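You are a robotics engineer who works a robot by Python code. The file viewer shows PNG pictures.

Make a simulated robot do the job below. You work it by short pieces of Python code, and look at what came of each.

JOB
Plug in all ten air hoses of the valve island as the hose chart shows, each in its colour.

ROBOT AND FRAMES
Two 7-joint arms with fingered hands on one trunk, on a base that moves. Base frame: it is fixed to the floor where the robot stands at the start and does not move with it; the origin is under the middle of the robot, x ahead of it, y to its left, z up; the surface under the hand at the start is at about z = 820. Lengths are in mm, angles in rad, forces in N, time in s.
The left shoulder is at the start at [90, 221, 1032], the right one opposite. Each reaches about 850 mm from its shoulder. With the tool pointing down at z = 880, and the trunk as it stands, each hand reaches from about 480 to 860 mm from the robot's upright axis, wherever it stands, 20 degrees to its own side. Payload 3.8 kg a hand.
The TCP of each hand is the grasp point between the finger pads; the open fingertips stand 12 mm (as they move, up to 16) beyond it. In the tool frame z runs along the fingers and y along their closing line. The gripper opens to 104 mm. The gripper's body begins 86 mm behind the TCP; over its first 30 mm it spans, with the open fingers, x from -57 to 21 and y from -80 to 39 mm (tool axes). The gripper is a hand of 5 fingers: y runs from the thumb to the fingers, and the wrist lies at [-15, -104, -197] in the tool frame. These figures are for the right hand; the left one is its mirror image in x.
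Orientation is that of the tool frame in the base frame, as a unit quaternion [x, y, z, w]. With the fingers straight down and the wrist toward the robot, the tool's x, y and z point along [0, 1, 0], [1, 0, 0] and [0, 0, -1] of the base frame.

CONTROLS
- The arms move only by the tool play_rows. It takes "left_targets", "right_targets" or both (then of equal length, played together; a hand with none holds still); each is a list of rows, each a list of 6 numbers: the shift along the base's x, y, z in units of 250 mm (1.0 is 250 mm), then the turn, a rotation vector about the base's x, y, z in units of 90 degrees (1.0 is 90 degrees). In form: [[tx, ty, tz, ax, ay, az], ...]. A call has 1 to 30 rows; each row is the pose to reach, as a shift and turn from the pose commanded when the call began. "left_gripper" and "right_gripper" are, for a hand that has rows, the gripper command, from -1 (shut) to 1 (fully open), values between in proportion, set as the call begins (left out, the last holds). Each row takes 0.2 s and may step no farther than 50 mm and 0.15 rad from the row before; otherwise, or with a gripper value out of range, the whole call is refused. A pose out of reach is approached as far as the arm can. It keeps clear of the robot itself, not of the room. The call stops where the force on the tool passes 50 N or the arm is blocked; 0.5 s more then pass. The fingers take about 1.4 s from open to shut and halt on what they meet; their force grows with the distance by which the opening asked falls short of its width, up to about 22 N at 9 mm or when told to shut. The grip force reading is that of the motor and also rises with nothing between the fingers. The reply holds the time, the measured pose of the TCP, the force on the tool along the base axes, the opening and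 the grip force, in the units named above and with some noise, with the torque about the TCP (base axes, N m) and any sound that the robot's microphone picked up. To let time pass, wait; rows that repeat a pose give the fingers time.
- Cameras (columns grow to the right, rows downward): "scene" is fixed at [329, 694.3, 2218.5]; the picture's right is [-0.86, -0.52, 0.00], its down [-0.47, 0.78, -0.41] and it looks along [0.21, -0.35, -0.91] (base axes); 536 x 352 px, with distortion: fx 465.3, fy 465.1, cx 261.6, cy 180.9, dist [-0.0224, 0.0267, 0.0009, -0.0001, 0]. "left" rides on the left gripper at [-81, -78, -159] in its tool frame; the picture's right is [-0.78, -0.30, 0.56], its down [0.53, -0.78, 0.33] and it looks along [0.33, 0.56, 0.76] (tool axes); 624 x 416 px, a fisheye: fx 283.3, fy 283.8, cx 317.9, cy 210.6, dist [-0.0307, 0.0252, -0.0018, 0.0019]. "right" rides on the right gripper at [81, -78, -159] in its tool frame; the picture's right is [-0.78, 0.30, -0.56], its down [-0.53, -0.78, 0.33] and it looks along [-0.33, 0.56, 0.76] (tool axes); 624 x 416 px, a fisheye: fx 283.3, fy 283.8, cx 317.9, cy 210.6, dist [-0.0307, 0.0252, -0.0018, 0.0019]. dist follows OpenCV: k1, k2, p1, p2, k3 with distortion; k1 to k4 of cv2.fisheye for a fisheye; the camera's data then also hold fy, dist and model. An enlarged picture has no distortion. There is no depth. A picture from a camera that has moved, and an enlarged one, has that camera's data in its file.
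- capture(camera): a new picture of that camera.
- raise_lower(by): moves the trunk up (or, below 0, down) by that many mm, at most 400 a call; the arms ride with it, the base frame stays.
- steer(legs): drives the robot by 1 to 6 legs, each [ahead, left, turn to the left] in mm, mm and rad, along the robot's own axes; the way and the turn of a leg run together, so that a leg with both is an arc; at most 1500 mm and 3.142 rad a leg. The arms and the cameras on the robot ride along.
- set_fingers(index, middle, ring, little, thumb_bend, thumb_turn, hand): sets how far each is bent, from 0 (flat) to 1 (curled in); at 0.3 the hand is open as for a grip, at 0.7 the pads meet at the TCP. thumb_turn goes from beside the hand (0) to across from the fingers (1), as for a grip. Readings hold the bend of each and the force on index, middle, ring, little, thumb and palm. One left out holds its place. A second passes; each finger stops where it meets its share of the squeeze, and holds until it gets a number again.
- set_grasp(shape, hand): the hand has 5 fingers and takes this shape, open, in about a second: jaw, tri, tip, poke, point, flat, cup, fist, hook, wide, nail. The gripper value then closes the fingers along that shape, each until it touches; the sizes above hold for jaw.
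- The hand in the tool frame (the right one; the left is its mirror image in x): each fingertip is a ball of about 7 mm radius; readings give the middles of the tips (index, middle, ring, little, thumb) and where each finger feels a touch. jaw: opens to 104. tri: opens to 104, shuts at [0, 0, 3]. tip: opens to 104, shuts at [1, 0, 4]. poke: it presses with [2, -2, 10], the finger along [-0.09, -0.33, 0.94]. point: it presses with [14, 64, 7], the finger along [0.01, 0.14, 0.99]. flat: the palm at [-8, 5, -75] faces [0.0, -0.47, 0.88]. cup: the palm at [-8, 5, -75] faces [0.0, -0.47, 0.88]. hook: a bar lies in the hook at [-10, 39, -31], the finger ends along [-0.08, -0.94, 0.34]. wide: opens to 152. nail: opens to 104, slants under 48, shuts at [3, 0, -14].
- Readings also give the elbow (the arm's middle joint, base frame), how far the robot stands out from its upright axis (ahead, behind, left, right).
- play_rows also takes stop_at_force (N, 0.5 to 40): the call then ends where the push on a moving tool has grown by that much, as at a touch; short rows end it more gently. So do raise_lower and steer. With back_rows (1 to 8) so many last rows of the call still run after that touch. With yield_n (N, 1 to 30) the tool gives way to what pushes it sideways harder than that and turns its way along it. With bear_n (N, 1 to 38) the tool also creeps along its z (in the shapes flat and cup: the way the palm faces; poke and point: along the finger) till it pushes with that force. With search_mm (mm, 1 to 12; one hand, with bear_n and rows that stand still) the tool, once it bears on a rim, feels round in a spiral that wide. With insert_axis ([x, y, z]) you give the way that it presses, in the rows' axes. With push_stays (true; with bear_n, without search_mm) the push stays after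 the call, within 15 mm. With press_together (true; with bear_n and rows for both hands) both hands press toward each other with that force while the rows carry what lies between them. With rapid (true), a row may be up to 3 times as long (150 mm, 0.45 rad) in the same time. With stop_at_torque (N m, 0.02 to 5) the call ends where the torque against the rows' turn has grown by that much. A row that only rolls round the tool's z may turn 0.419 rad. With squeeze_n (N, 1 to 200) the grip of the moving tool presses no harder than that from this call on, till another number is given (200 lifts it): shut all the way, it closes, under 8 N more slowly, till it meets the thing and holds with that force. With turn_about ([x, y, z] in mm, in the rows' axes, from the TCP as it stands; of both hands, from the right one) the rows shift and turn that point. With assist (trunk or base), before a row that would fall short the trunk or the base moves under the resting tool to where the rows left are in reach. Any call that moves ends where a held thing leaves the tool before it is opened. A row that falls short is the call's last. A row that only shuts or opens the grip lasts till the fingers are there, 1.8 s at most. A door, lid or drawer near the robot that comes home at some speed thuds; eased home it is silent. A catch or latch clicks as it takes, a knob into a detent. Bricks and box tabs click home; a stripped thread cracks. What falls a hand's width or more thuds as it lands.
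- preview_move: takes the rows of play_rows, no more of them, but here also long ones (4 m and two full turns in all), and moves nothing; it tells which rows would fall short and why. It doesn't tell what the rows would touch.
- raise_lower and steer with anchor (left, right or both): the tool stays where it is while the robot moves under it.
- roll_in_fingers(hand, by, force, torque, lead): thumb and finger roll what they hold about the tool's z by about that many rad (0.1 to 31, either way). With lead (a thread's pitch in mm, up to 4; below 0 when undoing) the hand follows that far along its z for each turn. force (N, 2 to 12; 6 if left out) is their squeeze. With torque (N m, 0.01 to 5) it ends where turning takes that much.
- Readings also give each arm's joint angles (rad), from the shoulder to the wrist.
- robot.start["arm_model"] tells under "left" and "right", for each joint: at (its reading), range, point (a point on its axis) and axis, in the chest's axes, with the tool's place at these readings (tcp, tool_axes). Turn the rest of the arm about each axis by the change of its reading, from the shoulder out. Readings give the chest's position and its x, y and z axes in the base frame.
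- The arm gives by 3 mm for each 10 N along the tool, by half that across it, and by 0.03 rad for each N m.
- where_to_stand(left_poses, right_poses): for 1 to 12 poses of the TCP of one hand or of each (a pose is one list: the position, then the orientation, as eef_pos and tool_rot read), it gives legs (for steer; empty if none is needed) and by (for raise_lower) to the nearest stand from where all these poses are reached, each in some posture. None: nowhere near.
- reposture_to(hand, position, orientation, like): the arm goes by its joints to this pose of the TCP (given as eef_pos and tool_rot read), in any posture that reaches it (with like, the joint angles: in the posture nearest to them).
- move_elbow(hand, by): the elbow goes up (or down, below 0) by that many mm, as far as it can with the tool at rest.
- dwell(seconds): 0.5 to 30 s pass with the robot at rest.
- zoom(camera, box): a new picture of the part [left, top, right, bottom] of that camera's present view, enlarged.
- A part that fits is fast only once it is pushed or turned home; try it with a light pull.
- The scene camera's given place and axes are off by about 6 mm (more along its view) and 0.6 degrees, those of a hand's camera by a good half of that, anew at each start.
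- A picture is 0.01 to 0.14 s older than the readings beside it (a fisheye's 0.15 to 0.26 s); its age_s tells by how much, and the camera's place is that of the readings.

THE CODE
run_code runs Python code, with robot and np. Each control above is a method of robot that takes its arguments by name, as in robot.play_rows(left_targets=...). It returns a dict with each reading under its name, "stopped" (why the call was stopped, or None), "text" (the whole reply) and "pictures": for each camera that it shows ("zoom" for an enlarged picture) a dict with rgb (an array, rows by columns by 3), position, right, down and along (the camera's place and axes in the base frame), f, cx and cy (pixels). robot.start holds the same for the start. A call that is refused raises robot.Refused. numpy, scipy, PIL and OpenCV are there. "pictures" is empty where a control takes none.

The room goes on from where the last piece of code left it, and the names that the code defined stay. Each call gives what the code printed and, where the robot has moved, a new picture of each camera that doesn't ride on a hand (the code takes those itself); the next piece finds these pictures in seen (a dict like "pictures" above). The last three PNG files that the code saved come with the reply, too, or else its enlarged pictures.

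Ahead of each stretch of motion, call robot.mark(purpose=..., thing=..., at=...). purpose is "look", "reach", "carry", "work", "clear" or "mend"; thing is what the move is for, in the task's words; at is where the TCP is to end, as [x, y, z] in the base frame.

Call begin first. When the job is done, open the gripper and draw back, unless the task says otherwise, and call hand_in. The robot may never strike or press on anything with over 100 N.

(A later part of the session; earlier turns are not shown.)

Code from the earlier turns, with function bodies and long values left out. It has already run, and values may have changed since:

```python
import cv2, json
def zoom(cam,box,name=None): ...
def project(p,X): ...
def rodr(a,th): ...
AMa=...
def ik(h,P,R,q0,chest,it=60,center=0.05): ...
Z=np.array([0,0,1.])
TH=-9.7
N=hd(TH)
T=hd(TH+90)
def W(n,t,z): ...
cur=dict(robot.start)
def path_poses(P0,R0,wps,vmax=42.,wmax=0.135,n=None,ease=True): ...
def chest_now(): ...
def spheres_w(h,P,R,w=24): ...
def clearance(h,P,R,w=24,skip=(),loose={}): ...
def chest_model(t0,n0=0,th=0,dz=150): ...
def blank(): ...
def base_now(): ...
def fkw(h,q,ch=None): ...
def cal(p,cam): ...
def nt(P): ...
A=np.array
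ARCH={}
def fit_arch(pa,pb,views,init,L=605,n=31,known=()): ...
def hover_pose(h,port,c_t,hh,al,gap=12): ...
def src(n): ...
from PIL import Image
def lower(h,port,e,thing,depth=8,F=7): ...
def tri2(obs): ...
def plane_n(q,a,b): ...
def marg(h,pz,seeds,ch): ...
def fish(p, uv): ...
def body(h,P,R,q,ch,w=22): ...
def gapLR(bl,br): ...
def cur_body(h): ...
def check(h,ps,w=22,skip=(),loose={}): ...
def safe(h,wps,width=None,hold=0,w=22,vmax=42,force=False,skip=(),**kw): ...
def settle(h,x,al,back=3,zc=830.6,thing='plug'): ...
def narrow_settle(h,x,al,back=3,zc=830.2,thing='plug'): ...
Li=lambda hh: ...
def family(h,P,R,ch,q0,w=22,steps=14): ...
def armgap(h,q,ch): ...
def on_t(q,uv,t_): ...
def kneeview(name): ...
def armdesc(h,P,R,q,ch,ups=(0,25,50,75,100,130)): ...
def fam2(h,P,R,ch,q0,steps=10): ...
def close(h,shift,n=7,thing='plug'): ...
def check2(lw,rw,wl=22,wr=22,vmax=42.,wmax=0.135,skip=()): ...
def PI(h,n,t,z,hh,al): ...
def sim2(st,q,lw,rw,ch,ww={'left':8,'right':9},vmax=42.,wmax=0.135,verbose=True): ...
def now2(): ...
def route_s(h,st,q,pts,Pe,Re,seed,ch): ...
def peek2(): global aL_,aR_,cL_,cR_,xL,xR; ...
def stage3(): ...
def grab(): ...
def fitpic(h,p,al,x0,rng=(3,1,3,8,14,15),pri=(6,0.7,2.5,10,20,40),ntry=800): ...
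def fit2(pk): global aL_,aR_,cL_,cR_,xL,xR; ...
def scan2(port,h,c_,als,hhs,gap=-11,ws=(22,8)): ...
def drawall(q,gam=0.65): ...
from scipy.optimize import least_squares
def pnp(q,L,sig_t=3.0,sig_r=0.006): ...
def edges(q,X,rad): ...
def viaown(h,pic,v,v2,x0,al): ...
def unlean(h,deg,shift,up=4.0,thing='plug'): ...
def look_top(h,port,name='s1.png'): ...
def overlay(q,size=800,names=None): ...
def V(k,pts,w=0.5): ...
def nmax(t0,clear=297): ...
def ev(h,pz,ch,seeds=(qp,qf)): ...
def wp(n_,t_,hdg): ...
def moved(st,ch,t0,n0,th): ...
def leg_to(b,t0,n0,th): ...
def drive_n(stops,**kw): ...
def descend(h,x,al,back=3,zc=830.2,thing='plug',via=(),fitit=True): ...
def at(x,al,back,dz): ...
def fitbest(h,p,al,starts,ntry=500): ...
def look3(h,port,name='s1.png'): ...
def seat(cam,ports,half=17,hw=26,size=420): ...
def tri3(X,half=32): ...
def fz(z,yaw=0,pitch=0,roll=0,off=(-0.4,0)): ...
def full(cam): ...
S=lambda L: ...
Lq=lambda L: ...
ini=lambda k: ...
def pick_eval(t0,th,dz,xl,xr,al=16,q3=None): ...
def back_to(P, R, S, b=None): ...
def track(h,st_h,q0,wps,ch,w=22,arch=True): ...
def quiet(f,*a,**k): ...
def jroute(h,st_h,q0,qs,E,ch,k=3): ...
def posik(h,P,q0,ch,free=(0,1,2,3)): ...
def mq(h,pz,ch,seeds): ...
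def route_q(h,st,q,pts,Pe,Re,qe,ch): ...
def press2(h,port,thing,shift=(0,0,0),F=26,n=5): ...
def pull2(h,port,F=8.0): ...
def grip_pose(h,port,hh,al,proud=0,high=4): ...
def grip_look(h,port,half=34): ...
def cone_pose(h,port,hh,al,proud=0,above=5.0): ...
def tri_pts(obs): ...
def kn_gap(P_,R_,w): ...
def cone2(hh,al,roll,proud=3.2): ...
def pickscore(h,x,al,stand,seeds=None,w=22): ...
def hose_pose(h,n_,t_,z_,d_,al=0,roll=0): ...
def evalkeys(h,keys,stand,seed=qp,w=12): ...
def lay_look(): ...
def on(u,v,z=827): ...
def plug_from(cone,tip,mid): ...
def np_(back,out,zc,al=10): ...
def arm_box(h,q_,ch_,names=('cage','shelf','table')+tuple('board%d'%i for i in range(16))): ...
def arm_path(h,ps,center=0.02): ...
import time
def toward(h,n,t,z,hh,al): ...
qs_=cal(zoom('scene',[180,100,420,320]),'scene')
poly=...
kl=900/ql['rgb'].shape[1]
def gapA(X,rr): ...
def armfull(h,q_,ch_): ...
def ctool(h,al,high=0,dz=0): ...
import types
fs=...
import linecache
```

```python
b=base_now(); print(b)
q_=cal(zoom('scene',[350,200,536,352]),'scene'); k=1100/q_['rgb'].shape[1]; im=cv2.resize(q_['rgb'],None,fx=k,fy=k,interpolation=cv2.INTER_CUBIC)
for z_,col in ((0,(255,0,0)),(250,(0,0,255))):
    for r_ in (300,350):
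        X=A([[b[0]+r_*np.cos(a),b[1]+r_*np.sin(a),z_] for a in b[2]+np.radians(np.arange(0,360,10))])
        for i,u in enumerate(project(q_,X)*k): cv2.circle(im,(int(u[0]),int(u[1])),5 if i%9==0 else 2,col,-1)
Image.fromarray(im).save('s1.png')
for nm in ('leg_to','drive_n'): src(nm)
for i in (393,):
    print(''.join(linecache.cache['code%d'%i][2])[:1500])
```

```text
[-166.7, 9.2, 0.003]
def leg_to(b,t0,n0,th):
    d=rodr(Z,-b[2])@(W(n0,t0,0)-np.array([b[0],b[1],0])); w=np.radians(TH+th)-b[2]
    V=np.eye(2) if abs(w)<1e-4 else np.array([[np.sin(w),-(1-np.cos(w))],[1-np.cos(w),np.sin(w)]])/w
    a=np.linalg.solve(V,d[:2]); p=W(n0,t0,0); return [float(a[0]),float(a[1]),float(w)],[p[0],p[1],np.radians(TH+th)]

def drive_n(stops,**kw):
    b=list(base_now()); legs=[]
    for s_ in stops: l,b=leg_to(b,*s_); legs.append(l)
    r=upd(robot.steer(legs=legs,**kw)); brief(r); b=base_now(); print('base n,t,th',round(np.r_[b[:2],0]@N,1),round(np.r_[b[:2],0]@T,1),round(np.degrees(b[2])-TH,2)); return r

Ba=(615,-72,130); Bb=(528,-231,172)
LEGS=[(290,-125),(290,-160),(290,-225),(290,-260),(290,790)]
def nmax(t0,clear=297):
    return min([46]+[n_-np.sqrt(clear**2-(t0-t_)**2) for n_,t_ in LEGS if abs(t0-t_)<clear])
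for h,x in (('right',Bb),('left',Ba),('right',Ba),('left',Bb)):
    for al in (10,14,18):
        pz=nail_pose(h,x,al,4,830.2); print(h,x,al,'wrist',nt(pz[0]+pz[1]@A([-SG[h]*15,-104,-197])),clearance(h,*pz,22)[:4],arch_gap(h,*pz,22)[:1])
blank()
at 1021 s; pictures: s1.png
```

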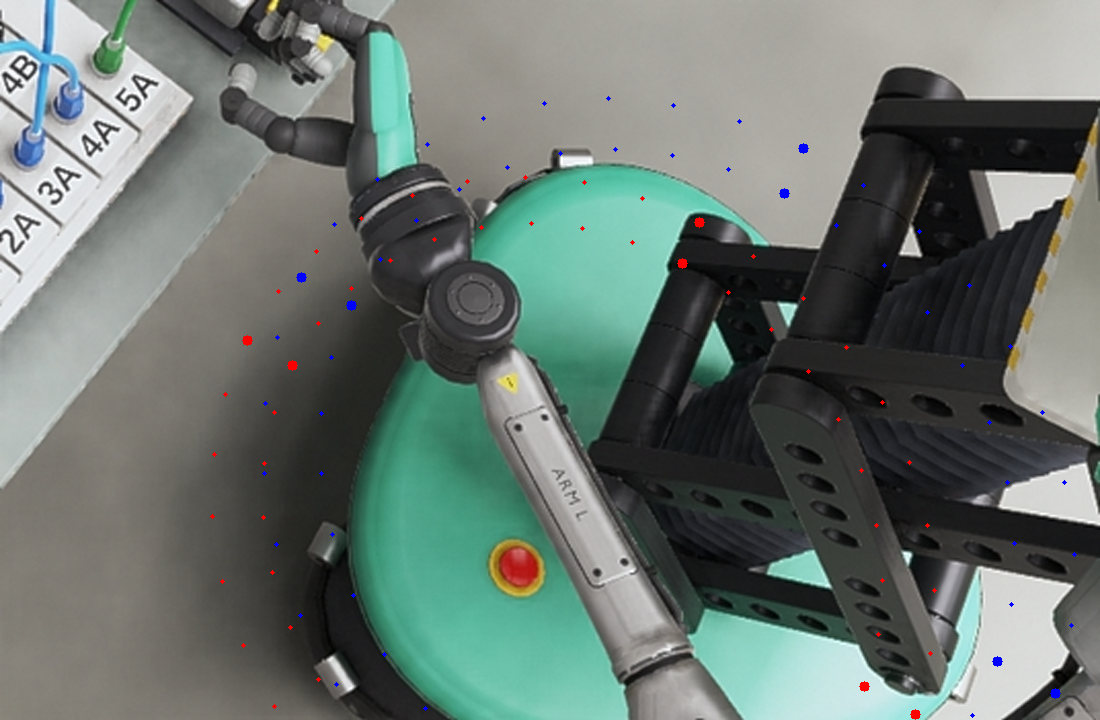

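```python
LEGP=A([(n_,t_) for t_ in (-125,-160,-225,-260,790) for n_ in (290,350,420,500)],float)
def basegap(t0,n0,th):
    g=np.linalg.norm(LEGP-[n0,t0],axis=1).min()-250
    for a in (60,-60,180):
        c_=A([n0,t0])+205*A([np.cos(np.radians(th+a)),np.sin(np.radians(th+a))]); g=min(g,np.linalg.norm(LEGP-c_,axis=1).min()-170)
    return g
def nfit(t0,th,gap=50,top=30):
    n0=top
    while basegap(t0,n0,th)<gap: n0-=4
    return n0
print(basegap(-400,22,12))
for (n_,t_,d_,al) in [(740,171,185,-45),(720,173,190,-45)]:
    P_,R_=hose_pose('right',n_,t_,825.5,d_,al,0)
    for dz in (0,60,120,180,232):
        best=[]
        for t0 in range(-140,221,40):
            for th in (10,20,30,40,50,60,70):
                n0=nfit(t0,th); ch_=chest_model(t0,n0,th,dz); q_,e_,m,_=ik('right',P_,R_,[1.2,0.5,-0.6,1.2,0.8,-0.9,-1.0],ch_,it=30,center=0.02)
                if e_<2:
                    g=gapA(*armfull('right',q_,ch_)); v=min(m,q_[3]-0.2); best.append((round(min(g[0],v*150)),t0,n0,th,g[0],round(float(v),2)))
        best.sort(reverse=True); print((n_,d_,al),dz,best[:2],'| th<=50',[b for b in best if b[3]<=50][:1],'| th<=40',[b for b in best if b[3]<=40][:1],'| th<=30',[b for b in best if b[3]<=30][:1])
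blank()
```

```text
35.62321759447184
(740, 185, -45) 0 [(48, -100, -126, 70, 48, 1.01), (38, -20, -110, 60, 38, 1.15)] | th<=50 [(33, 60, -74, 50, 33, 0.98)] | th<=40 [(19, 140, -6, 40, 19, 0.71)] | th<=30 [(5, 180, 26, 30, 5, 0.67)]
(740, 185, -45) 60 [(55, 20, -82, 60, 55, 0.98), (52, -60, -110, 70, 52, 0.9)] | th<=50 [(48, 100, -26, 50, 48, 0.87)] | th<=40 [(32, 140, -6, 40, 32, 0.86)] | th<=30 [(22, 180, 26, 30, 22, 0.82)]
(740, 185, -45) 120 [(56, 20, -38, 70, 56, 0.47), (56, -20, -82, 70, 56, 1.01)] | th<=50 [(55, 100, -26, 50, 55, 1.06)] | th<=40 [(45, 180, 30, 40, 45, 0.88)] | th<=30 [(20, 180, 26, 30, 20, 1.03)]
(740, 185, -45) 180 [(69, 20, -38, 70, 69, 0.71), (61, 60, -38, 60, 61, 1.02)] | th<=50 [(54, 140, 30, 50, 54, 1.01)] | th<=40 [(44, 180, 30, 40, 44, 1.12)] | th<=30 [(6, 180, 26, 30, 6, 1.0)]
(740, 185, -45) 232 [(95, 140, 30, 70, 95, 0.7), (76, 60, 30, 70, 76, 0.54)] | th<=50 [(65, 140, 30, 50, 65, 1.04)] | th<=40 [(16, 180, 30, 40, 16, 0.91)] | th<=30 [(-14, 220, 30, 20, -14, 0.34)]
(720, 190, -45) 0 [(55, -20, -110, 60, 55, 1.04), (54, -140, -134, 70, 54, 0.95)] | th<=50 [(46, 60, -74, 50, 46, 0.93)] | th<=40 [(24, 140, -6, 40, 24, 0.67)] | th<=30 [(16, 180, 26, 30, 16, 0.63)]
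(720, 190, -45) 60 [(60, 20, -82, 60, 60, 0.59), (56, 100, -26, 50, 56, 0.77)] | th<=50 [(56, 100, -26, 50, 56, 0.77)] | th<=40 [(42, 140, -6, 40, 42, 0.81)] | th<=30 [(31, 180, 26, 30, 31, 0.78)]
(720, 190, -45) 120 [(64, 100, -26, 50, 64, 1.01), (63, 20, -38, 70, 63, 0.45)] | th<=50 [(64, 100, -26, 50, 64, 1.01)] | th<=40 [(51, 180, 30, 40, 51, 0.83)] | th<=30 [(30, 180, 26, 30, 30, 0.98)]
(720, 190, -45) 180 [(74, 20, -38, 70, 74, 0.64), (70, 60, -38, 60, 70, 1.08)] | th<=50 [(60, 140, 30, 50, 60, 0.97)] | th<=40 [(45, 180, 30, 40, 45, 1.05)] | th<=30 [(15, 180, 26, 30, 15, 1.06)]
(720, 190, -45) 232 [(95, 100, 30, 70, 95, 0.9), (85, 180, 30, 60, 85, 0.7)] | th<=50 [(77, 140, 30, 50, 77, 1.1)] | th<=40 [(19, 180, 30, 40, 19, 0.9)] | th<=30 [(-6, 220, 30, 20, -6, 0.48)]
at 1021 s; pictures: b.png
```

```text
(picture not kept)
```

```python
def symfit(uvR,uvL):
    Rb=rodr(Z,b[2]); o=A([b[0],b[1],0])
    f=lambda x:np.r_[project(q_s,o+Rb@A([x[0],-x[1],x[2]]))*k_s-uvR,project(q_s,o+Rb@A([x[0],x[1],x[2]]))*k_s-uvL]
    s=least_squares(f,[0,100,600]); print(s.x.round(),s.fun.round(1))
q_s=cal(zoom('scene',[350,200,536,352]),'scene'); k_s=1100/q_s['rgb'].shape[1]
symfit(A([922,95]),A([790,412])); symfit(A([718,240]),A([612,470]))
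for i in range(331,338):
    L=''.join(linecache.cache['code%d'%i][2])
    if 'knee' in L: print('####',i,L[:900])
blank()
```

```text
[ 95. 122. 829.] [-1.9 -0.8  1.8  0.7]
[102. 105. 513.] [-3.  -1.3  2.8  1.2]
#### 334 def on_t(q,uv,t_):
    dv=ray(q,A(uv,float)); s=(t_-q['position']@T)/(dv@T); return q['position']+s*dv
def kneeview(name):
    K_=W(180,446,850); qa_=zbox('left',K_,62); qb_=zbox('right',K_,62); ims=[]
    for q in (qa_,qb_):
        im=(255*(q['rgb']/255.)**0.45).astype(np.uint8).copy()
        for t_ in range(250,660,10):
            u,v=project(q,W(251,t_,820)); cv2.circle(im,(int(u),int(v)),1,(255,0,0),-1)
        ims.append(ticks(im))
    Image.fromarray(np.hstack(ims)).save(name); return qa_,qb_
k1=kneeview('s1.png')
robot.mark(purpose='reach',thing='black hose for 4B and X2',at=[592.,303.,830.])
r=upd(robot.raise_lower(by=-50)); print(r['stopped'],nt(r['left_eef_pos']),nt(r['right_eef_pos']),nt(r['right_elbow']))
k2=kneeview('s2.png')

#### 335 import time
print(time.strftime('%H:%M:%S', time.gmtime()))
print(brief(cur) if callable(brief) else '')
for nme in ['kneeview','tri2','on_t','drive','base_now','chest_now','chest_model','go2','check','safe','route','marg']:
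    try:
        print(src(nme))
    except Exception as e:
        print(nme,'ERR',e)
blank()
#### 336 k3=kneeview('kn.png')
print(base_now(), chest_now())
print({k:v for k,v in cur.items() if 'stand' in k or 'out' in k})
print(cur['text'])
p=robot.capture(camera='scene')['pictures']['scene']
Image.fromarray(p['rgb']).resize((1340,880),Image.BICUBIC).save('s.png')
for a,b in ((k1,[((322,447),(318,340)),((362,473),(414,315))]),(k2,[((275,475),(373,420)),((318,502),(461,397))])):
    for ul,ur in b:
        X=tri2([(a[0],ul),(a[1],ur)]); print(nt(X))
at 1021 s; pictures: b.png
```

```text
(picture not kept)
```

```python
def kneegap(n0,th):
    a=np.radians(th); return 251-(n0+100*np.cos(a)+140*abs(np.sin(a))+28)
for (n_,t_,d_,al) in [(740,171,185,-45),(720,173,190,-45),(700,173,190,-45)]:
    P_,R_=hose_pose('right',n_,t_,825.5,d_,al,0)
    for dz in (180,232):
        best=[]
        for t0 in range(20,221,20):
            for th in (40,45,50,55,60,65):
                n0=nfit(t0,th,top=int(kneegap(0,th)-45)); ch_=chest_model(t0,n0,th,dz); q_,e_,m,_=ik('right',P_,R_,[1.2,0.5,-0.6,1.2,0.8,-0.9,-1.0],ch_,it=30,center=0.02)
                if e_<2:
                    g=gapA(*armfull('right',q_,ch_)); v=min(m,q_[3]-0.2); best.append((round(min(g[0],v*150)),t0,n0,th,g,round(float(v),2),nt(fkw('right',q_,ch_)[2][3]),q_.round(2).tolist()))
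        best.sort(reverse=True); print((n_,d_,al),dz); [print('    ',x) for x in [best[0]]+[b_ for b_ in best if b_[3]<=55][:1]+[b_ for b_ in best if b_[3]<=45][:1]]
print(chest_model(-18.5,-166,9.9,234)[0],chest_now()[0])
blank()
```

```text
(740, 185, -45) 180
     (65, 60, 0, 65, (65, 'G', 3), 0.57, [450, -154, 1141], [-0.58, 1.24, 0.13, 1.46, 0.67, -0.08, -0.34])
     (63, 100, 5, 55, (63, 'G', 3), 1.1, [445, -145, 1146], [0.05, 1.33, -0.54, 1.42, 0.87, -0.04, -0.51])
     (51, 140, 8, 45, (51, 'G', 9), 1.13, [409, -139, 1109], [0.34, 1.16, -0.67, 1.33, 1.62, -0.2, -1.45])
(740, 185, -45) 232
     (82, 160, 8, 65, (82, 'G', 3), 0.66, [485, -26, 1249], [0.76, 1.51, -1.9, 1.3, -1.55, -0.5, 2.34])
     (64, 100, 5, 55, (64, 'G', 7), 0.95, [442, -116, 1171], [0.38, 1.18, -1.0, 1.15, 0.81, 0.07, -0.44])
     (36, 200, 8, 45, (36, 'G', 7), 0.87, [427, -58, 1197], [0.87, 1.17, -1.7, 1.07, 0.82, 0.28, -0.29])
(720, 190, -45) 180
     (73, 40, -40, 65, (73, 'G', 11), 1.02, [436, -137, 1163], [-0.13, 1.39, -0.43, 1.3, 0.43, 0.08, 0.04])
     (69, 100, 5, 55, (69, 'G', 3), 1.05, [450, -146, 1166], [0.13, 1.41, -0.71, 1.47, 0.97, 0.05, -0.57])
     (53, 140, 8, 45, (53, 'G', 11), 1.04, [402, -149, 1107], [0.23, 1.16, -0.57, 1.39, 1.82, -0.24, -1.72])
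(720, 190, -45) 232
     (85, 140, 8, 65, (85, 'G', 3), 0.67, [485, -46, 1250], [0.72, 1.51, -1.84, 1.34, -1.62, -0.49, 2.33])
     (76, 100, 5, 55, (76, 'G', 6), 1.01, [445, -122, 1184], [0.43, 1.23, -1.13, 1.21, 0.84, 0.14, -0.46])
     (36, 220, 8, 45, (36, 'G', 7), 0.93, [417, -61, 1198], [0.72, 1.24, -1.53, 1.13, 0.57, 0.34, -0.17])
(700, 190, -45) 180
     (77, 80, 2, 60, (77, 'G', 3), 0.57, [439, -168, 1150], [-0.58, 1.29, 0.06, 1.58, 0.49, -0.05, -0.19])
     (76, 100, 5, 55, (76, 'G', 12), 0.89, [435, -164, 1152], [-0.26, 1.34, -0.27, 1.56, 0.66, -0.03, -0.36])
     (56, 180, 8, 45, (56, 'G', 11), 1.02, [420, -123, 1179], [0.75, 1.42, -1.39, 1.49, 0.68, 0.13, -0.3])
(700, 190, -45) 232
     (88, 140, 8, 65, (88, 'G', 3), 0.8, [482, -54, 1255], [0.41, 1.54, -1.53, 1.43, -1.52, -0.49, 2.2])
     (69, 100, 5, 55, (69, 'G', 12), 1.11, [431, -141, 1172], [0.14, 1.21, -0.78, 1.31, 0.8, 0.06, -0.53])
     (63, 140, 8, 45, (63, 'G', 11), 0.84, [431, -109, 1198], [0.92, 1.15, -1.73, 1.21, 1.08, 0.2, -0.61])
[-199.89962739    9.61798679 1290.44      ] [-188.8   12.5 1294.2]
at 1021 s; pictures: b.png
```

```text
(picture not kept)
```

```python
cl18=ctool('left',18,3,3)
Lk={'air':hover_pose('left','AIR',cl18,5,18,gap=-11),'airg':PI('left',345,765,1000,10,18),'w1':grip_pose('left','W1',-15,20,1.9),'in':hover_pose('left','IN',ctool('left',20,3,3),-23,20,gap=-11),'ing':PI('left',315,470,1000,-23,20)}
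Rk={'far':PI('right',690,420,1400,35,-25),'mid':PI('right',560,720,1400,55,-22),'air':PI('right',345,750,1400,55,-20),'in':PI('right',330,480,1160,30,-30),'side':PI('right',300,330,950,20,14)}
print(AMa['right'][5].round(2))
out=[]
for t0 in (460,520,580,640):
  for n0 in (-160,-110,-60):
    for th in (0,12,24,36):
        if basegap(t0,n0,th)<50: continue
        ch_=chest_model(t0,n0,th,234); row=[]
        for h,K,sd in (('left',Lk,[0.3,0.65,-0.8,1.65,-0.7,-0.3,0.05]),('right',Rk,[1.2,0.8,-1.2,1.5,0,-0.5,0])):
            for k_,pz in K.items():
                q_,e_,m,_=ik(h,*pz,sd,ch_,it=40,center=0.02); row.append(round(float(min(m,q_[3]-0.2) if e_<2 else -e_/100),2))
        out.append((min(row[:5]+row[6:]),t0,n0,th,row))
out.sort(reverse=True)
for o in out[:12]: print(o)
blank()
```

```text
[[-1.15  2.97]
 [-0.4   2.57]
 [-2.57  2.57]
 [ 0.03  2.51]
 [-2.86  2.86]
 [-2.01  2.01]
 [-3.    3.  ]]
(0.34, 580, -110, 12, [0.87, 0.44, 0.99, 0.51, 0.7, -0.59, 0.34, 0.65, 0.41, 0.55])
(0.31, 640, -110, 12, [0.87, 0.44, 0.87, 0.31, 0.62, -0.78, 0.5, 0.56, 0.49, 0.48])
(0.29, 640, -60, 12, [0.71, 0.29, 0.85, 0.42, 0.66, -0.23, 0.95, 0.37, 0.35, 0.48])
(0.28, 580, -60, 12, [0.71, 0.29, 0.83, 0.61, 0.54, 0.05, 0.85, 0.46, 0.28, 0.49])
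(0.28, 520, -110, 24, [0.99, 0.65, 0.84, 0.43, 0.75, 0.16, 0.7, 0.58, 0.28, 0.42])
(0.28, 460, -110, 24, [1.02, 0.74, 0.91, 0.57, 0.74, 0.32, 0.46, 0.73, 0.28, 0.34])
(0.27, 460, -60, 12, [0.83, 0.42, 0.88, 0.92, 0.41, 0.44, 0.45, 0.75, 0.27, 0.31])
(0.26, 580, -110, 24, [0.92, 0.6, 0.75, 0.26, 0.59, -0.15, 0.84, 0.46, 0.31, 0.54])
(0.26, 520, -60, 12, [0.75, 0.34, 0.83, 0.78, 0.45, 0.36, 0.68, 0.59, 0.26, 0.38])
(0.2, 640, -60, 24, [0.85, 0.42, 0.76, 0.22, 0.5, 0.5, 1.09, 0.2, 0.26, 0.61])
(0.18, 580, -60, 24, [0.86, 0.43, 0.89, 0.4, 0.66, 0.7, 1.15, 0.29, 0.18, 0.46])
(0.18, 520, -110, 36, [0.75, 0.83, 0.56, 0.18, 0.51, 0.68, 1.04, 0.39, 0.18, 0.4])
at 1021 s; pictures: b.png
```

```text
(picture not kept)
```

```python
qs0=[0.38,1.18,-1.0,1.15,0.81,-0.3,-0.44]
for S_ in [(100,5,55),(80,-5,58),(120,5,52)]:
    ch_=chest_model(*S_,234); print(S_,round(basegap(*S_)),round(kneegap(S_[1],S_[2])))
    for n_ in (725,):
      for d_ in (170,180,195):
        row=[]
        for al in (-55,-45,-35,-25,-15):
            P_,R_=hose_pose('right',n_,173,825.5,d_,al,0); q_,e_,m,_=ik('right',P_,R_,qs0,ch_,it=60,center=0.02)
            g=gapA(*armfull('right',q_,ch_)); gh=gapA(*spheres_w('right',P_,R_,22)[:2])
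            row.append('%d: g%d/%d e%d q4 %.2f q5 %.1f q6 %.2f'%(al,g[0],gh[0],e_,q_[3],q_[4],q_[5]))
        print('  ',d_,' | '.join(row))
blank()
```

```text
(100, 5, 55) 52 46
   170 -55: g11/75 e0 q4 1.32 q5 -0.4 q6 -0.34 | -45: g36/87 e0 q4 1.31 q5 0.0 q6 -0.31 | -35: g60/101 e0 q4 1.25 q5 0.6 q6 -0.24 | -25: g65/99 e0 q4 1.16 q5 1.5 q6 -0.23 | -15: g51/104 e0 q4 1.00 q5 1.9 q6 -0.44
   180 -55: g23/100 e0 q4 1.28 q5 -0.2 q6 -0.12 | -45: g51/112 e0 q4 1.26 q5 0.3 q6 -0.10 | -35: g81/117 e0 q4 1.19 q5 1.3 q6 0.06 | -25: g57/118 e0 q4 1.07 q5 2.0 q6 -0.35 | -15: g35/124 e0 q4 0.88 q5 2.0 q6 -0.61
   195 -55: g57/143 e0 q4 1.15 q5 0.4 q6 0.22 | -45: g74/143 e0 q4 1.12 q5 0.7 q6 0.28 | -35: g41/147 e0 q4 1.03 q5 2.1 q6 -0.49 | -25: g30/154 e0 q4 0.87 q5 2.1 q6 -0.66 | -15: g8/159 e0 q4 0.60 q5 2.1 q6 -0.90
(80, -5, 58) 47 56
   170 -55: g13/75 e0 q4 1.28 q5 -0.4 q6 -0.35 | -45: g37/87 e0 q4 1.27 q5 0.0 q6 -0.31 | -35: g60/101 e0 q4 1.22 q5 0.6 q6 -0.24 | -25: g66/99 e0 q4 1.12 q5 1.5 q6 -0.22 | -15: g49/104 e0 q4 0.96 q5 1.9 q6 -0.44
   180 -55: g25/100 e0 q4 1.25 q5 -0.3 q6 -0.12 | -45: g51/112 e0 q4 1.22 q5 0.3 q6 -0.11 | -35: g80/117 e0 q4 1.15 q5 1.2 q6 0.06 | -25: g56/118 e0 q4 1.03 q5 2.0 q6 -0.35 | -15: g33/124 e0 q4 0.83 q5 2.1 q6 -0.61
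   195 -55: g58/143 e0 q4 1.12 q5 0.4 q6 0.22 | -45: g74/143 e0 q4 1.08 q5 0.7 q6 0.28 | -35: g40/147 e0 q4 0.99 q5 2.1 q6 -0.49 | -25: g28/154 e0 q4 0.83 q5 2.1 q6 -0.67 | -15: g3/159 e0 q4 0.51 q5 2.1 q6 -0.92
(120, 5, 52) 61 46
   170 -55: g1/75 e0 q4 1.30 q5 -0.4 q6 -0.30 | -45: g28/87 e0 q4 1.29 q5 0.1 q6 -0.28 | -35: g52/101 e0 q4 1.23 q5 0.7 q6 -0.22 | -25: g55/99 e0 q4 1.13 q5 1.6 q6 -0.25 | -15: g38/104 e0 q4 0.97 q5 1.9 q6 -0.48
   180 -55: g16/100 e0 q4 1.25 q5 -0.2 q6 -0.09 | -45: g45/112 e0 q4 1.23 q5 0.4 q6 -0.07 | -35: g76/117 e0 q4 1.16 q5 1.1 q6 0.10 | -25: g44/118 e0 q4 1.04 q5 2.0 q6 -0.39 | -15: g22/124 e0 q4 0.84 q5 2.0 q6 -0.65
   195 -55: g51/143 e0 q4 1.12 q5 0.4 q6 0.26 | -45: g66/143 e0 q4 1.09 q5 0.6 q6 0.31 | -35: g29/147 e0 q4 0.99 q5 2.1 q6 -0.53 | -25: g16/154 e0 q4 0.83 q5 2.1 q6 -0.70 | -15: g-4/159 e0 q4 0.52 q5 2.1 q6 -0.95
at 1021 s; pictures: b.png
```

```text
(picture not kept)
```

```python
S1=(100,5,55)
def arc_states(b,S,n=10):
    l,_=leg_to(b,*S); out=[]
    for s in np.linspace(0,1,n+1):
        w=l[2]*s; V=np.eye(2) if abs(w)<1e-4 else A([[np.sin(w),-(1-np.cos(w))],[1-np.cos(w),np.sin(w)]])/w
        p=A([b[0],b[1],0])+rodr(Z,b[2])@np.r_[V@(A(l[:2])*s),0]; out.append((p@T,p@N,np.degrees(b[2]+w)-TH))
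    return out
def simarm(h,st_h,q0,wps,ch,w=22,vmax=42.,verbose=True,center=0.02):
    ps=path_poses(*st_h,wps,vmax=vmax); q_=A(q0); rows=[]
    for P_,R_ in ps:
        q2,e_,m,_=ik(h,P_,R_,q_,ch,it=14,center=center); j=np.abs(q2-q_).max(); q_=q2
        rows.append((gapA(*armfull(h,q_,ch)),gapA(*spheres_w(h,P_,R_,w)[:2]),m if e_<3 else -e_,j,arm_box(h,q_,ch),clearance(h,P_,R_,w)[0]))
    if verbose: print(h,len(ps),'rows; arm',min(r[0] for r in rows),'hand',min(r[1] for r in rows),'margin %.2f jump %.2f'%(min(r[2] for r in rows),max(r[3] for r in rows)),'box',min(r[4] for r in rows),min(r[5] for r in rows),'\n    q',q_.round(2),'elbow',nt(fkw(h,q_,ch)[2][3]))
    return ps[-1],q_
def simdrive(st,q,ch,b,S,n=8):
    # st, ch as they are at the stand b
    for s_ in arc_states(b,S,n):
        Q=rodr(Z,np.radians(TH+s_[2])-b[2]); f_=lambda P:W(s_[1],s_[0],0)+Q@(P-A([b[0],b[1],0]))
        s2={h:(f_(st[h][0]),Q@st[h][1]) for h in st}; c2=(f_(ch[0]),Q@ch[1])
        print('  ',np.round(s_),'base',round(basegap(*s_)),[(nt(s2[h][0]),gapA(*armfull(h,q[h],c2))[:2],gapA(*spheres_w(h,*s2[h],22)[:2])[:2],clearance(h,*s2[h],22)[0][:2]) for h in st])
    return s2,c2
st,q=now2(); ch=chest_now(); b=base_now()
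pre=PI('right',665,150,1215,8,-32); pre0=back_to(*pre,S1); print(nt(pre0[0]))
w1=[PI('right',305,-130,1040,-8,0),pre0]
e1,q1=simarm('right',st['right'],q['right'],w1,ch)
s2,c2=simdrive({'left':st['left'],'right':e1},{'left':q['left'],'right':q1},ch,b,S1)
hov=hose_pose('right',735,172,852,183,-38,0); pk_=hose_pose('right',735,172,826,183,-38,0)
w2=[PI('right',725,160,1080,5,-42),hov]
e2,q2=simarm('right',s2['right'],q1,w2,c2); e3,q3=simarm('right',e2,q2,[pk_],c2)
blank()
```

```text
[335, -451, 1215]
right 14 rows; arm (227, 'G', 19) hand (54, 'G', 0) margin 0.08 jump 0.13 box (165, 'table') (49.6, 'hJET', 'idx') 
    q [ 0.49  1.9  -1.24  2.12 -1.3  -1.29  0.9 ] elbow [-81, -515, 1358]
   [ -19. -166.   10.] base 155 [([305, 195, 949], (230, 'G'), (73, 'G'), (75.1, 'P5A')), ([335, -451, 1215], (416, 'G'), (369, 'G'), (170.6, 'cage'))]
   [ -12. -140.   16.] base 114 [([308, 247, 949], (236, 'B4'), (62, 'G'), (64.7, 'P5A')), ([401, -393, 1215], (353, 'G'), (310, 'G'), (182.2, 'cage'))]
   [  -3. -115.   21.] base 76 [([305, 300, 949], (244, 'B2'), (63, 'B1'), (64.1, 'P4A')), ([461, -329, 1215], (290, 'G'), (252, 'G'), (203.1, 'frame'))]
   [  9. -91.  27.] base 41 [([297, 351, 949], (251, 'B3'), (70, 'B4'), (69.2, 'P3A')), ([514, -259, 1215], (229, 'G'), (199, 'G'), (203.1, 'frame'))]
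   [ 23. -69.  32.] base 15 [([284, 402, 949], (264, 'B3'), (79, 'B3'), (79.8, 'P2A')), ([560, -184, 1215], (169, 'G'), (155, 'G'), (189.7, 'hJET'))]
   [ 40. -47.  38.] base 2 [([267, 451, 949], (282, 'B3'), (96, 'B3'), (87.8, 'isl')), ([599, -105, 1215], (112, 'G'), (107, 'G'), (166.8, 'hJET'))]
   [ 58. -28.  44.] base 5 [([244, 498, 949], (303, 'B1'), (125, 'B3'), (90.7, 'Xarm')), ([629, -22, 1215], (62, 'G'), (62, 'G'), (158.0, 'hJET'))]
   [ 78. -10.  49.] base 23 [([217, 543, 949], (319, 'B1'), (136, 'B1'), (87.2, 'Xarm')), ([651, 63, 1215], (42, 'G'), (42, 'G'), (154.4, 'hZ2'))]
   [100.   5.  55.] base 52 [([186, 585, 949], (339, 'B1'), (161, 'B1'), (98.8, 'Xarm')), ([665, 150, 1215], (69, 'G'), (70, 'G'), (151.9, 'hZ2'))]
right 18 rows; arm (61, 'G', 13) hand (55, 'K3', 35) margin 0.48 jump 0.27 box (85, 'table') (13.3, 'table', 'cam') 
    q [ 0.29  1.26 -0.81  1.26 -1.21  0.11  1.66] elbow [445, -124, 1192]
right 1 rows; arm (58, 'G', 8) hand (131, 'K3', 58) margin 1.13 jump 0.18 box (115, 'table') (-1.7, 'table', 'idx') 
    q [ 0.22  1.14 -0.68  1.16 -1.15  0.15  1.48] elbow [434, -116, 1163]
at 1021 s; pictures: b.png
```

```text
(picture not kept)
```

```python
Rk={'far':PI('right',690,420,1400,35,25),'mid':PI('right',560,720,1400,55,22),'air':PI('right',345,750,1400,55,20),'in':PI('right',330,480,1160,30,30),'side':PI('right',300,330,950,20,14)}
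out=[]
for t0 in (460,520,580):
  for n0 in (-160,-110,-60):
    for th in (0,12,24,36):
        if basegap(t0,n0,th)<50: continue
        ch_=chest_model(t0,n0,th,234); row=[]
        for h,K,sd in (('left',Lk,[0.3,0.65,-0.8,1.65,-0.7,-0.3,0.05]),('right',Rk,[1.2,0.8,-1.2,1.5,0,-0.5,0])):
            for k_,pz in K.items():
                q_,e_,m,_=ik(h,*pz,sd,ch_,it=40,center=0.02); row.append(round(float(min(m,q_[3]-0.2) if e_<2 else -e_/100),2))
        out.append((min(row[:5]+row[6:]),t0,n0,th,row))
out.sort(reverse=True)
for o in out[:6]: print(o)
pre=PI('right',680,160,1160,10,42); pre0=back_to(*pre,S1); print(nt(pre0[0]))
w1=[PI('right',312,-150,1030,-12,18),pre0]
e1,q1=simarm('right',st['right'],q['right'],w1,ch)
Sm=(105,-110,47)
s2,c2=simdrive({'left':st['left'],'right':e1},{'left':q['left'],'right':q1},ch,b,Sm,6)
bm=leg_to(b,*Sm)[1]
s2,c2=simdrive(s2,{'left':q['left'],'right':q1},c2,bm,S1,3)
w2=[PI('right',728,165,1040,5,48),hov]
e2,q2=simarm('right',s2['right'],q1,w2,c2); e3,q3=simarm('right',e2,q2,[pk_],c2)
blank()
```

```text
(0.06, 580, -110, 24, [0.92, 0.6, 0.75, 0.26, 0.59, -0.67, 0.45, 0.6, 0.06, 0.54])
(0.02, 580, -60, 12, [0.71, 0.29, 0.83, 0.61, 0.54, -0.53, 0.48, 0.63, 0.02, 0.49])
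(0.02, 520, -110, 24, [0.99, 0.65, 0.84, 0.43, 0.75, -0.57, 0.03, 0.69, 0.02, 0.42])
(-0.03, 520, -60, 12, [0.75, 0.34, 0.83, 0.78, 0.45, -0.41, 0.09, 0.72, -0.03, 0.38])
(-0.25, 460, -60, 12, [0.83, 0.42, 0.88, 0.92, 0.41, -0.39, -0.25, 0.73, 0.02, 0.31])
(-0.26, 460, -110, 24, [1.02, 0.74, 0.91, 0.57, 0.74, -0.47, -0.26, 0.75, 0.03, 0.34])
[353, -455, 1160]
right 13 rows; arm (228, 'G', 19) hand (53, 'G', 1) margin 0.04 jump 0.26 box (171, 'table') (48.2, 'hJET', 'idx') 
    q [ 0.36  2.28 -0.79  2.06  0.44  0.06  0.53] elbow [-105, -468, 1465]
   [ -19. -166.   10.] base 155 [([305, 195, 949], (230, 'G'), (73, 'G'), (75.1, 'P5A')), ([353, -455, 1160], (487, 'G'), (374, 'G'), (228.2, 'cage'))]
   [  -1. -151.   16.] base 124 [([294, 262, 949], (249, 'B4'), (75, 'G'), (76.2, 'P5A')), ([412, -379, 1160], (416, 'G'), (302, 'G'), (272.2, 'cage'))]
   [  18. -138.   22.] base 97 [([276, 328, 949], (271, 'B3'), (92, 'B4'), (87.5, 'isl')), ([462, -297, 1160], (345, 'G'), (231, 'G'), (266.8, 'board4'))]
   [  38. -128.   28.] base 80 [([251, 391, 949], (297, 'B3'), (114, 'B2'), (101.0, 'isl')), ([503, -210, 1160], (278, 'G'), (171, 'G'), (235.6, 'board5'))]
   [  60. -119.   35.] base 74 [([219, 452, 949], (332, 'B3'), (144, 'B3'), (122.1, 'isl')), ([534, -119, 1160], (217, 'G'), (126, 'G'), (227.0, 'board5'))]
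   [  82. -114.   41.] base 82 [([180, 508, 949], (363, 'B1'), (186, 'B1'), (120.1, 'Xarm')), ([556, -25, 1160], (167, 'G'), (99, 'G'), (242.4, 'hJET'))]
   [ 105. -110.   47.] base 102 [([136, 560, 949], (398, 'B1'), (215, 'B1'), (137.7, 'Xarm')), ([567, 70, 1160], (139, 'G'), (54, 'G'), (245.9, 'hZ1'))]
   [ 105. -110.   47.] base 102 [([136, 560, 949], (398, 'B1'), (215, 'B1'), (137.7, 'Xarm')), ([567, 70, 1160], (139, 'G'), (54, 'G'), (245.9, 'hZ1'))]
   [102. -72.  50.] base 78 [([153, 568, 949], (378, 'B1'), (197, 'B1'), (123.2, 'Xarm')), ([606, 99, 1160], (154, 'G'), (68, 'G'), (242.7, 'hZ2'))]
   [100. -33.  52.] base 61 [([170, 576, 949], (359, 'B1'), (179, 'B1'), (110.1, 'Xarm')), ([644, 128, 1160], (177, 'G'), (98, 'G'), (216.8, 'wall'))]
   [100.   5.  55.] base 52 [([186, 585, 949], (339, 'B1'), (161, 'B1'), (98.8, 'Xarm')), ([680, 160, 1160], (195, 'K4'), (123, 'K4'), (180.6, 'wall'))]
right 10 rows; arm (89, 'G', 6) hand (75, 'K3', 37) margin -77.76 jump 1.80 box (141, 'table') (24.3, 'table', 'idx') 
    q [ 0.57  1.31 -1.2   1.26 -0.28  0.05  0.86] elbow [455, -115, 1211]
right 1 rows; arm (67, 'G', 6) hand (131, 'K3', 58) margin 1.13 jump 0.14 box (115, 'table') (-1.7, 'table', 'idx') 
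    q [ 0.45  1.22 -1.06  1.16 -0.29  0.08  0.79] elbow [449, -107, 1186]
at 1021 s; pictures: b.png
```

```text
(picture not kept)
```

```python
def score_path(h,st_h,q0,wps,ch,w=22,vmax=42.):
    ps=path_poses(*st_h,wps,vmax=vmax); q_=A(q0); g=999; mm=9; jj=0; ez=0
    for P_,R_ in ps:
        q2,e_,m,pts=ik(h,P_,R_,q_,ch,it=12,center=0.02); jj=max(jj,np.abs(q2-q_).max()); q_=q2; mm=min(mm,m if e_<3 else -1); ez=max(ez,pts[3][2])
        if mm<0: break
        g=min(g,gapA(*armfull(h,q_,ch))[0],gapA(*spheres_w(h,P_,R_,w)[:2])[0])
    return ps[-1],q_,g,mm,jj,ez
def at_stand(pz,ch,b,s_):
    Q=rodr(Z,np.radians(TH+s_[2])-b[2]); f_=lambda P:W(s_[1],s_[0],0)+Q@(P-A([b[0],b[1],0])); return (f_(pz[0]),Q@pz[1]),(f_(ch[0]),Q@ch[1])
ARC=arc_states(b,Sm,6)[3:]+arc_states(bm,S1,3)[1:]
rng=np.random.default_rng(0); res=[]; t_0=time.time()
for i in range(260):
    x=A([rng.uniform(660,770),rng.uniform(120,260),rng.uniform(1080,1230),rng.uniform(5,45),rng.uniform(10,40)]).round()
    pre0=back_to(*PI('right',*x),S1)
    e1,q1,g1,m1,j1,z1=score_path('right',st['right'],q['right'],[PI('right',315,-150,1010,-8,14),pre0],ch)
    if m1<0.15: continue
    gd=999
    for s_ in ARC:
        pz,c2=at_stand(e1,ch,b,s_); gd=min(gd,gapA(*armfull('right',q1,c2))[0],gapA(*spheres_w('right',*pz,22)[:2])[0],clearance('right',*pz,22)[0][0])
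    if gd<40: continue
    e2,q2,g2,m2,j2,z2=score_path('right',pz,q1,[PI('right',(x[0]+2*735)/3,(x[1]+2*172)/3,1000,(x[3]+2*3)/3,(x[4]+2*52)/3),hov,pk_],c2)
    res.append((round(min(gd,g2,m1*200,m2*200,160-200*max(j1,j2))),x.tolist(),gd,g2,round(m1,2),round(m2,2),round(max(j1,j2),2),round(z1),round(z2),q1.round(2).tolist(),q2.round(2).tolist()))
res.sort(reverse=True); print(len(res),time.time()-t_0)
for r_ in res[:8]: print(r_)
blank()
```

```text
67 55.24137020111084
(39, [730.0, 190.0, 1105.0, 32.0, 20.0], 63, 54, np.float64(0.19), np.float64(0.42), np.float64(0.48), 1369, 1369, [0.3, 1.9, -0.9, 1.71, -2.22, -0.5, 2.54], [0.17, 1.11, -0.58, 1.16, -1.28, 0.18, 1.56])
(38, [744.0, 240.0, 1100.0, 26.0, 22.0], 54, 57, np.float64(0.19), np.float64(0.43), np.float64(0.52), 1336, 1325, [0.36, 1.72, -0.75, 1.69, -2.33, -0.19, 2.62], [0.2, 1.14, -0.65, 1.16, -1.19, 0.16, 1.51])
(38, [742.0, 239.0, 1101.0, 33.0, 35.0], 69, 65, np.float64(0.19), np.float64(0.77), np.float64(0.56), 1332, 1287, [1.6, 1.61, -1.77, 1.54, -0.67, 0.5, 0.93], [0.42, 1.21, -1.02, 1.16, -0.41, 0.08, 0.9])
(37, [705.0, 148.0, 1094.0, 28.0, 19.0], 44, 58, np.float64(0.18), np.float64(0.58), np.float64(0.3), 1386, 1382, [0.46, 2.0, -1.16, 1.86, -1.96, -0.55, 2.26], [0.22, 1.15, -0.68, 1.16, -1.14, 0.15, 1.48])
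(36, [746.0, 187.0, 1109.0, 16.0, 11.0], 41, 66, np.float64(0.18), np.float64(0.66), np.float64(0.35), 1352, 1337, [0.62, 1.82, -1.16, 1.85, -1.28, -0.43, 1.5], [0.55, 1.23, -1.2, 1.16, 0.2, 0.08, 0.36])
(35, [722.0, 170.0, 1148.0, 29.0, 11.0], 57, 61, np.float64(0.18), np.float64(0.59), np.float64(0.34), 1385, 1380, [0.52, 2.0, -1.1, 1.85, -1.96, -0.55, 2.21], [0.29, 1.17, -0.8, 1.16, -0.96, 0.12, 1.35])
(35, [703.0, 242.0, 1151.0, 42.0, 33.0], 62, 54, np.float64(0.18), np.float64(0.75), np.float64(0.61), 1330, 1288, [1.7, 1.69, -1.73, 1.64, -0.71, 0.67, 0.92], [0.5, 1.23, -1.13, 1.16, -0.05, 0.07, 0.58])
(34, [740.0, 132.0, 1133.0, 26.0, 23.0], 84, 56, np.float64(0.17), np.float64(0.4), np.float64(0.43), 1414, 1407, [0.35, 2.08, -1.01, 1.76, -2.14, -0.54, 2.62], [0.19, 1.13, -0.62, 1.16, -1.22, 0.17, 1.53])
at 1021 s; pictures: b.png
```

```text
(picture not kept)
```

```python
for x,d_,al in [((745,190,1130,10,12),170,-36),((750,200,1130,5,14),168,-36),((750,200,1140,0,12),165,-38),((760,210,1130,5,10),170,-33)]:
    pre0=back_to(*PI('right',*x),S1); hov=hose_pose('right',735,172,852,d_,al,0); pk_=hose_pose('right',735,172,826,d_,al,0)
    e1,q1,g1,m1,j1,z1=score_path('right',st['right'],q['right'],[PI('right',335,-165,1000,-10,12),PI('right',395,-300,1075,-24,12),pre0],ch)
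    gd=999
    for s_ in ARC:
        pz,c2=at_stand(e1,ch,b,s_); gd=min(gd,gapA(*armfull('right',q1,c2))[0],gapA(*spheres_w('right',*pz,22)[:2])[0],clearance('right',*pz,22)[0][0])
    e2,q2,g2,m2,j2,z2=score_path('right',pz,q1,[PI('right',748,175,1010,(x[3]+d_-180)/2,40),hov,pk_],c2)
    print(x,nt(pre0[0]),'g',g1,gd,g2,'m %.2f %.2f j %.2f %.2f'%(m1,m2,j1,j2),round(z1),q1.round(2),q2.round(2),nt(fkw('right',q2,c2)[2][3]))
blank()
```

```text
(745, 190, 1130, 10, 12) [420, -480, 1130] g 49 38 61 m 0.29 0.59 j 0.16 0.28 1342 [ 0.66  1.84 -1.11  1.93 -0.81 -0.42  1.08] [ 0.31  1.17 -0.82  1.24  0.45 -0.19  0.11] [440, -112, 1171]
(750, 200, 1130, 5, 14) [431, -476, 1130] g 49 23 63 m 0.29 0.59 j 0.16 0.22 1332 [ 0.62  1.78 -1.02  1.94 -0.46 -0.47  0.77] [ 0.39  1.2  -0.95  1.25  0.26 -0.22  0.38] [446, -108, 1179]
(750, 200, 1140, 0, 12) [431, -476, 1140] g 49 15 53 m 0.29 0.56 j 0.16 0.17 1326 [ 0.62  1.75 -0.99  1.97 -0.32 -0.6   0.62] [ 0.42  1.2  -1.01  1.28  0.05 -0.3   0.62] [447, -105, 1180]
(760, 210, 1130, 5, 10) [445, -476, 1130] g 49 33 67 m 0.29 0.62 j 0.16 0.22 1317 [ 0.63  1.72 -1.02  1.89 -0.55 -0.51  0.77] [ 0.49  1.22 -1.07  1.22  0.61 -0.15  0.09] [451, -104, 1187]
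at 1021 s; pictures: b.png
```

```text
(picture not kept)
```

```python
x=(762,205,1170,8,13); d_,al=169,-35
pre0=back_to(*PI('right',*x),S1); hov=hose_pose('right',735,172,852,d_,al,0); pk_=hose_pose('right',735,172,826,d_,al,0)
w1=[PI('right',340,-170,1005,-10,11),PI('right',402,-305,1095,-24,12),pre0]
e1,q1=simarm('right',st['right'],q['right'],w1,ch)
gd=999
for s_ in ARC:
    pz,c2=at_stand(e1,ch,b,s_); gd=min(gd,gapA(*armfull('right',q1,c2))[0],gapA(*spheres_w('right',*pz,22)[:2])[0],clearance('right',*pz,22)[0][0])
print(gd); e2,q2=simarm('right',pz,q1,[PI('right',748,178,1010,-2,40),hov,pk_],c2)
if gd>50:
    robot.mark(purpose='reach',thing='red hose',at=[float(v) for v in pk_[0]])
    r=safe('right',w1,width=22); print(nt(cur['right_elbow']),cur['trunk travel left (down, up)'])
blank()
```

```text
right 13 rows; arm (226, 'G', 19) hand (48, 'G', 1) margin 0.29 jump 0.15 box (162, 'table') (43.2, 'hJET', 'idx') 
    q [ 0.66  1.81 -0.97  1.9  -0.41 -0.34  0.72] elbow [-73, -517, 1341]
51
right 10 rows; arm (64, 'G', 6) hand (69, 'B4', 58) margin 0.61 jump 0.19 box (120, 'table') (-1.7, 'table', 'idx') 
    q [ 0.39  1.2  -0.95  1.24  0.4  -0.19  0.24] elbow [446, -108, 1180]
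other (185, 'idx', 'idx', 0) | fixed [(43.2, 'hJET', 'idx', 0), (46.5, 'PJET', 'idx', 0), (70.7, 'cJET', 'idx', 0)] | arches [(48, 'G', 'idx', [375, -73, 945], 0), (96, 'K4', 'idx', [367, 24, 940], 0)] | 13 rows every row is in reach
t 1024.4 stopped None
  right pos [352.7, -548.6, 1169.5] F [0.3, 0.9, 0.0] w 21.7 ff [0.1, 0.0, 0.1, 0.0, 0.0, 0.0] q [0.68, 1.82, -0.99, 1.92, -0.41, -0.35, 0.72]
  > right joints allow a turn about the tool's z of: [6.283, -0.873]
  > stops so far: 4
[-75, -519, 1341] [-365.0, 92.0]
at 1024 s; pictures: scene, b.png
```

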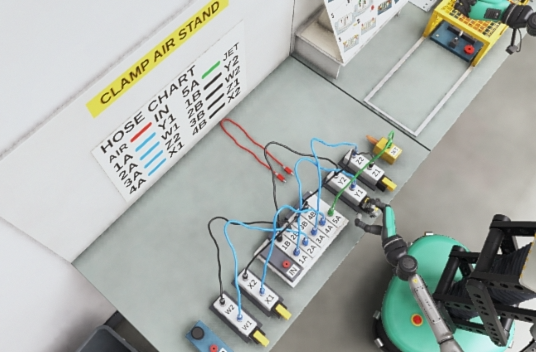

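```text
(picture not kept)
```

```python
r=drive_n([Sm,S1],stop_at_force=8)
print(nt(cur['right_eef_pos']),nt(cur['right_elbow']),nt(cur['left_eef_pos']),cur['trunk travel left (down, up)'])
ql=full('left'); qr=full('right')
Image.fromarray(np.hstack([overlay(ql,900),overlay(qr,900)])).save('s2.png')
```

```text
t 1033.0 stopped None
  left pos [283.4, 547.5, 948.5] F [0.6, 0.1, -0.9] w 20.5 ff [0.0, 0.0, 0.1, 0.0, 0.1, 0.1] q [0.16, 0.88, -0.74, 1.89, -0.72, -0.02, 0.04]
  right pos [785.2, 76.8, 1169.7] F [-0.3, -1.1, 0.2] w 21.7 ff [0.0, 0.1, 0.0, 0.0, 0.0, 0.1] q [0.68, 1.82, -0.98, 1.91, -0.41, -0.35, 0.72]
  > stops so far: 4
base n,t,th 8.8 104.1 55.25
[761, 208, 1170] [420, -185, 1339] [187, 587, 948] [-363.0, 93.0]
at 1033 s; pictures: scene, s2.png
```

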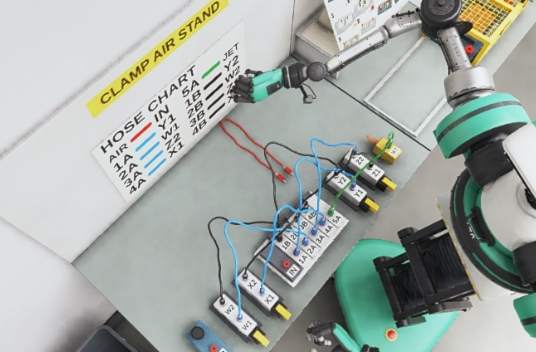

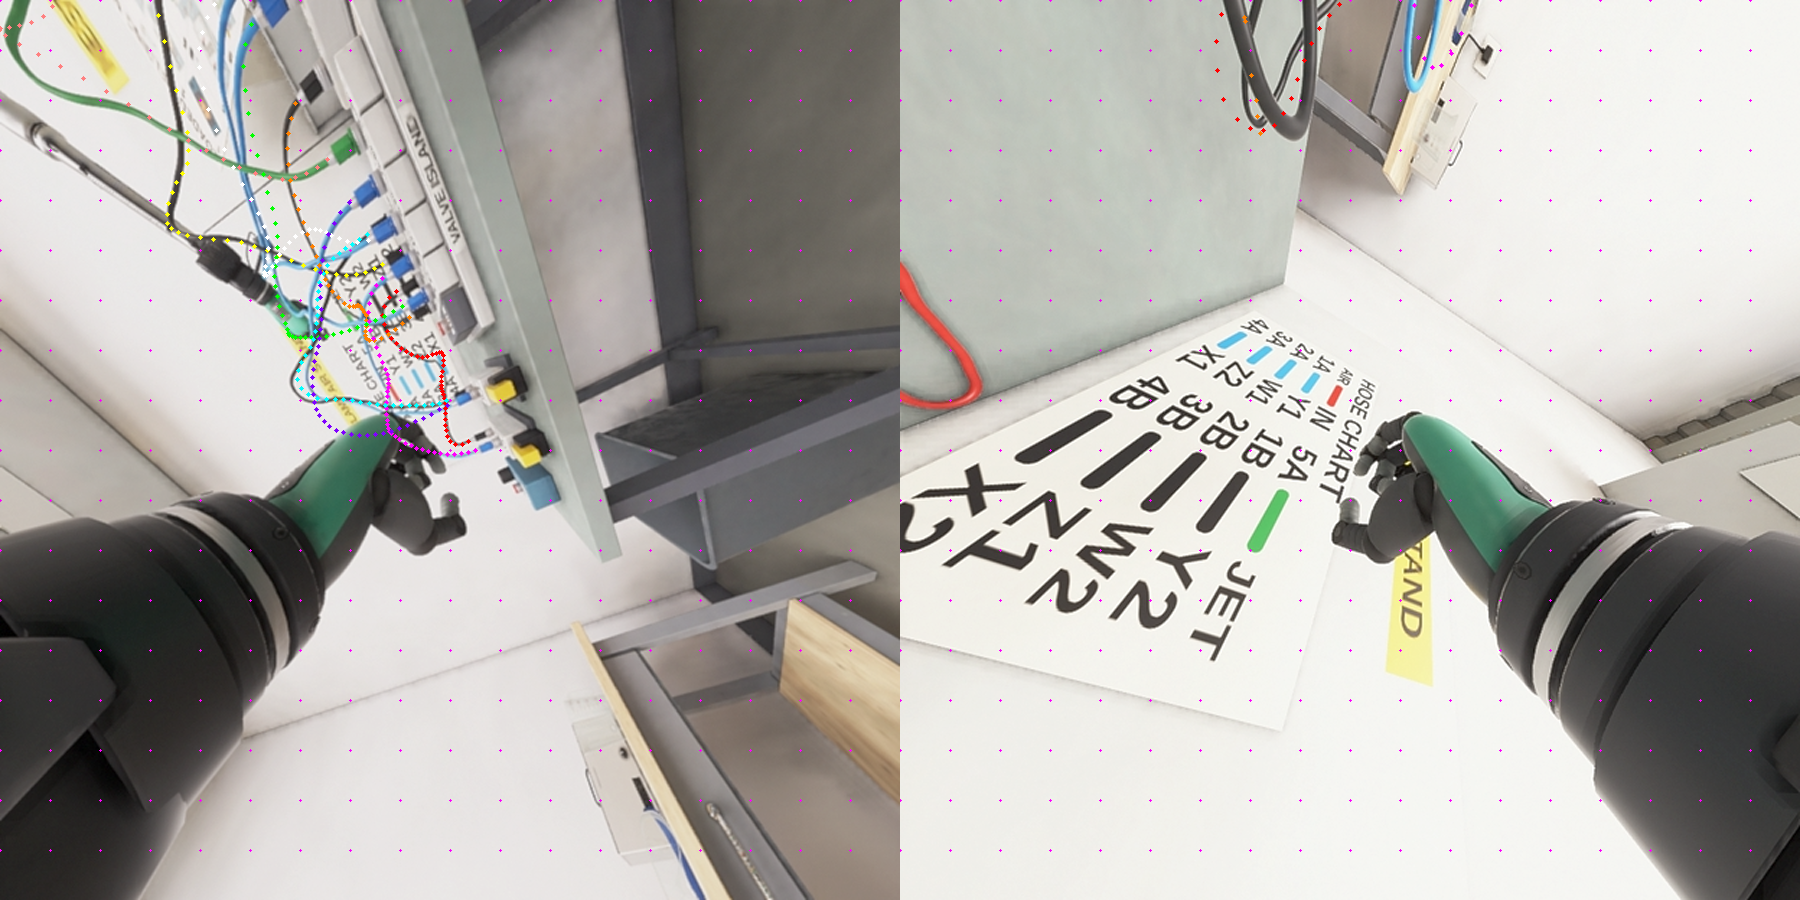

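```python
pl2=[(x/kl,y/kl) for x,y in [(330,160),(300,176),(270,177),(230,162),(185,135),(130,110),(80,98),(40,85),(18,62),(10,30),(18,2)]]
ARCH['G']=fit_arch('5A','JET',[(qs_,poly,1.0),(ql,pl2,1.0)],[(370,200,1020),(350,120,1080),(340,60,1140),(380,-30,1080),(366,-70,980)])
ALLA=np.vstack([Cc[::2] for Cc in ARCH.values()]); ALLN=sum([[k]*len(Cc[::2]) for k,Cc in ARCH.items()],[])
st,q=now2(); ch=chest_now()
w2=[PI('right',748,178,1010,-2,40),hov]
e2,q2=simarm('right',st['right'],q['right'],w2,ch); e3,q3=simarm('right',e2,q2,[pk_],ch)
blank()
```

```text
5A JET cost 55 [[367, 228, 918], [372, 213, 976], [364, 177, 1023], [351, 132, 1063], [338, 103, 1114], [341, 51, 1135], [374, 2, 1125], [395, -38, 1086], [401, -56, 1030], [389, -63, 971], [365, -81, 918]]
right 10 rows; arm (86, 'G', 6) hand (69, 'B4', 58) margin 0.60 jump 0.16 box (147, 'table') (24.3, 'table', 'idx') 
    q [ 0.42  1.29 -0.98  1.34  0.44 -0.23  0.26] elbow [452, -118, 1200]
right 1 rows; arm (67, 'G', 6) hand (108, 'K3', 58) margin 1.22 jump 0.09 box (121, 'table') (-1.7, 'table', 'idx') 
    q [ 0.4   1.21 -0.96  1.25  0.38 -0.19  0.27] elbow [448, -108, 1181]
at 1033 s; pictures: b.png
```

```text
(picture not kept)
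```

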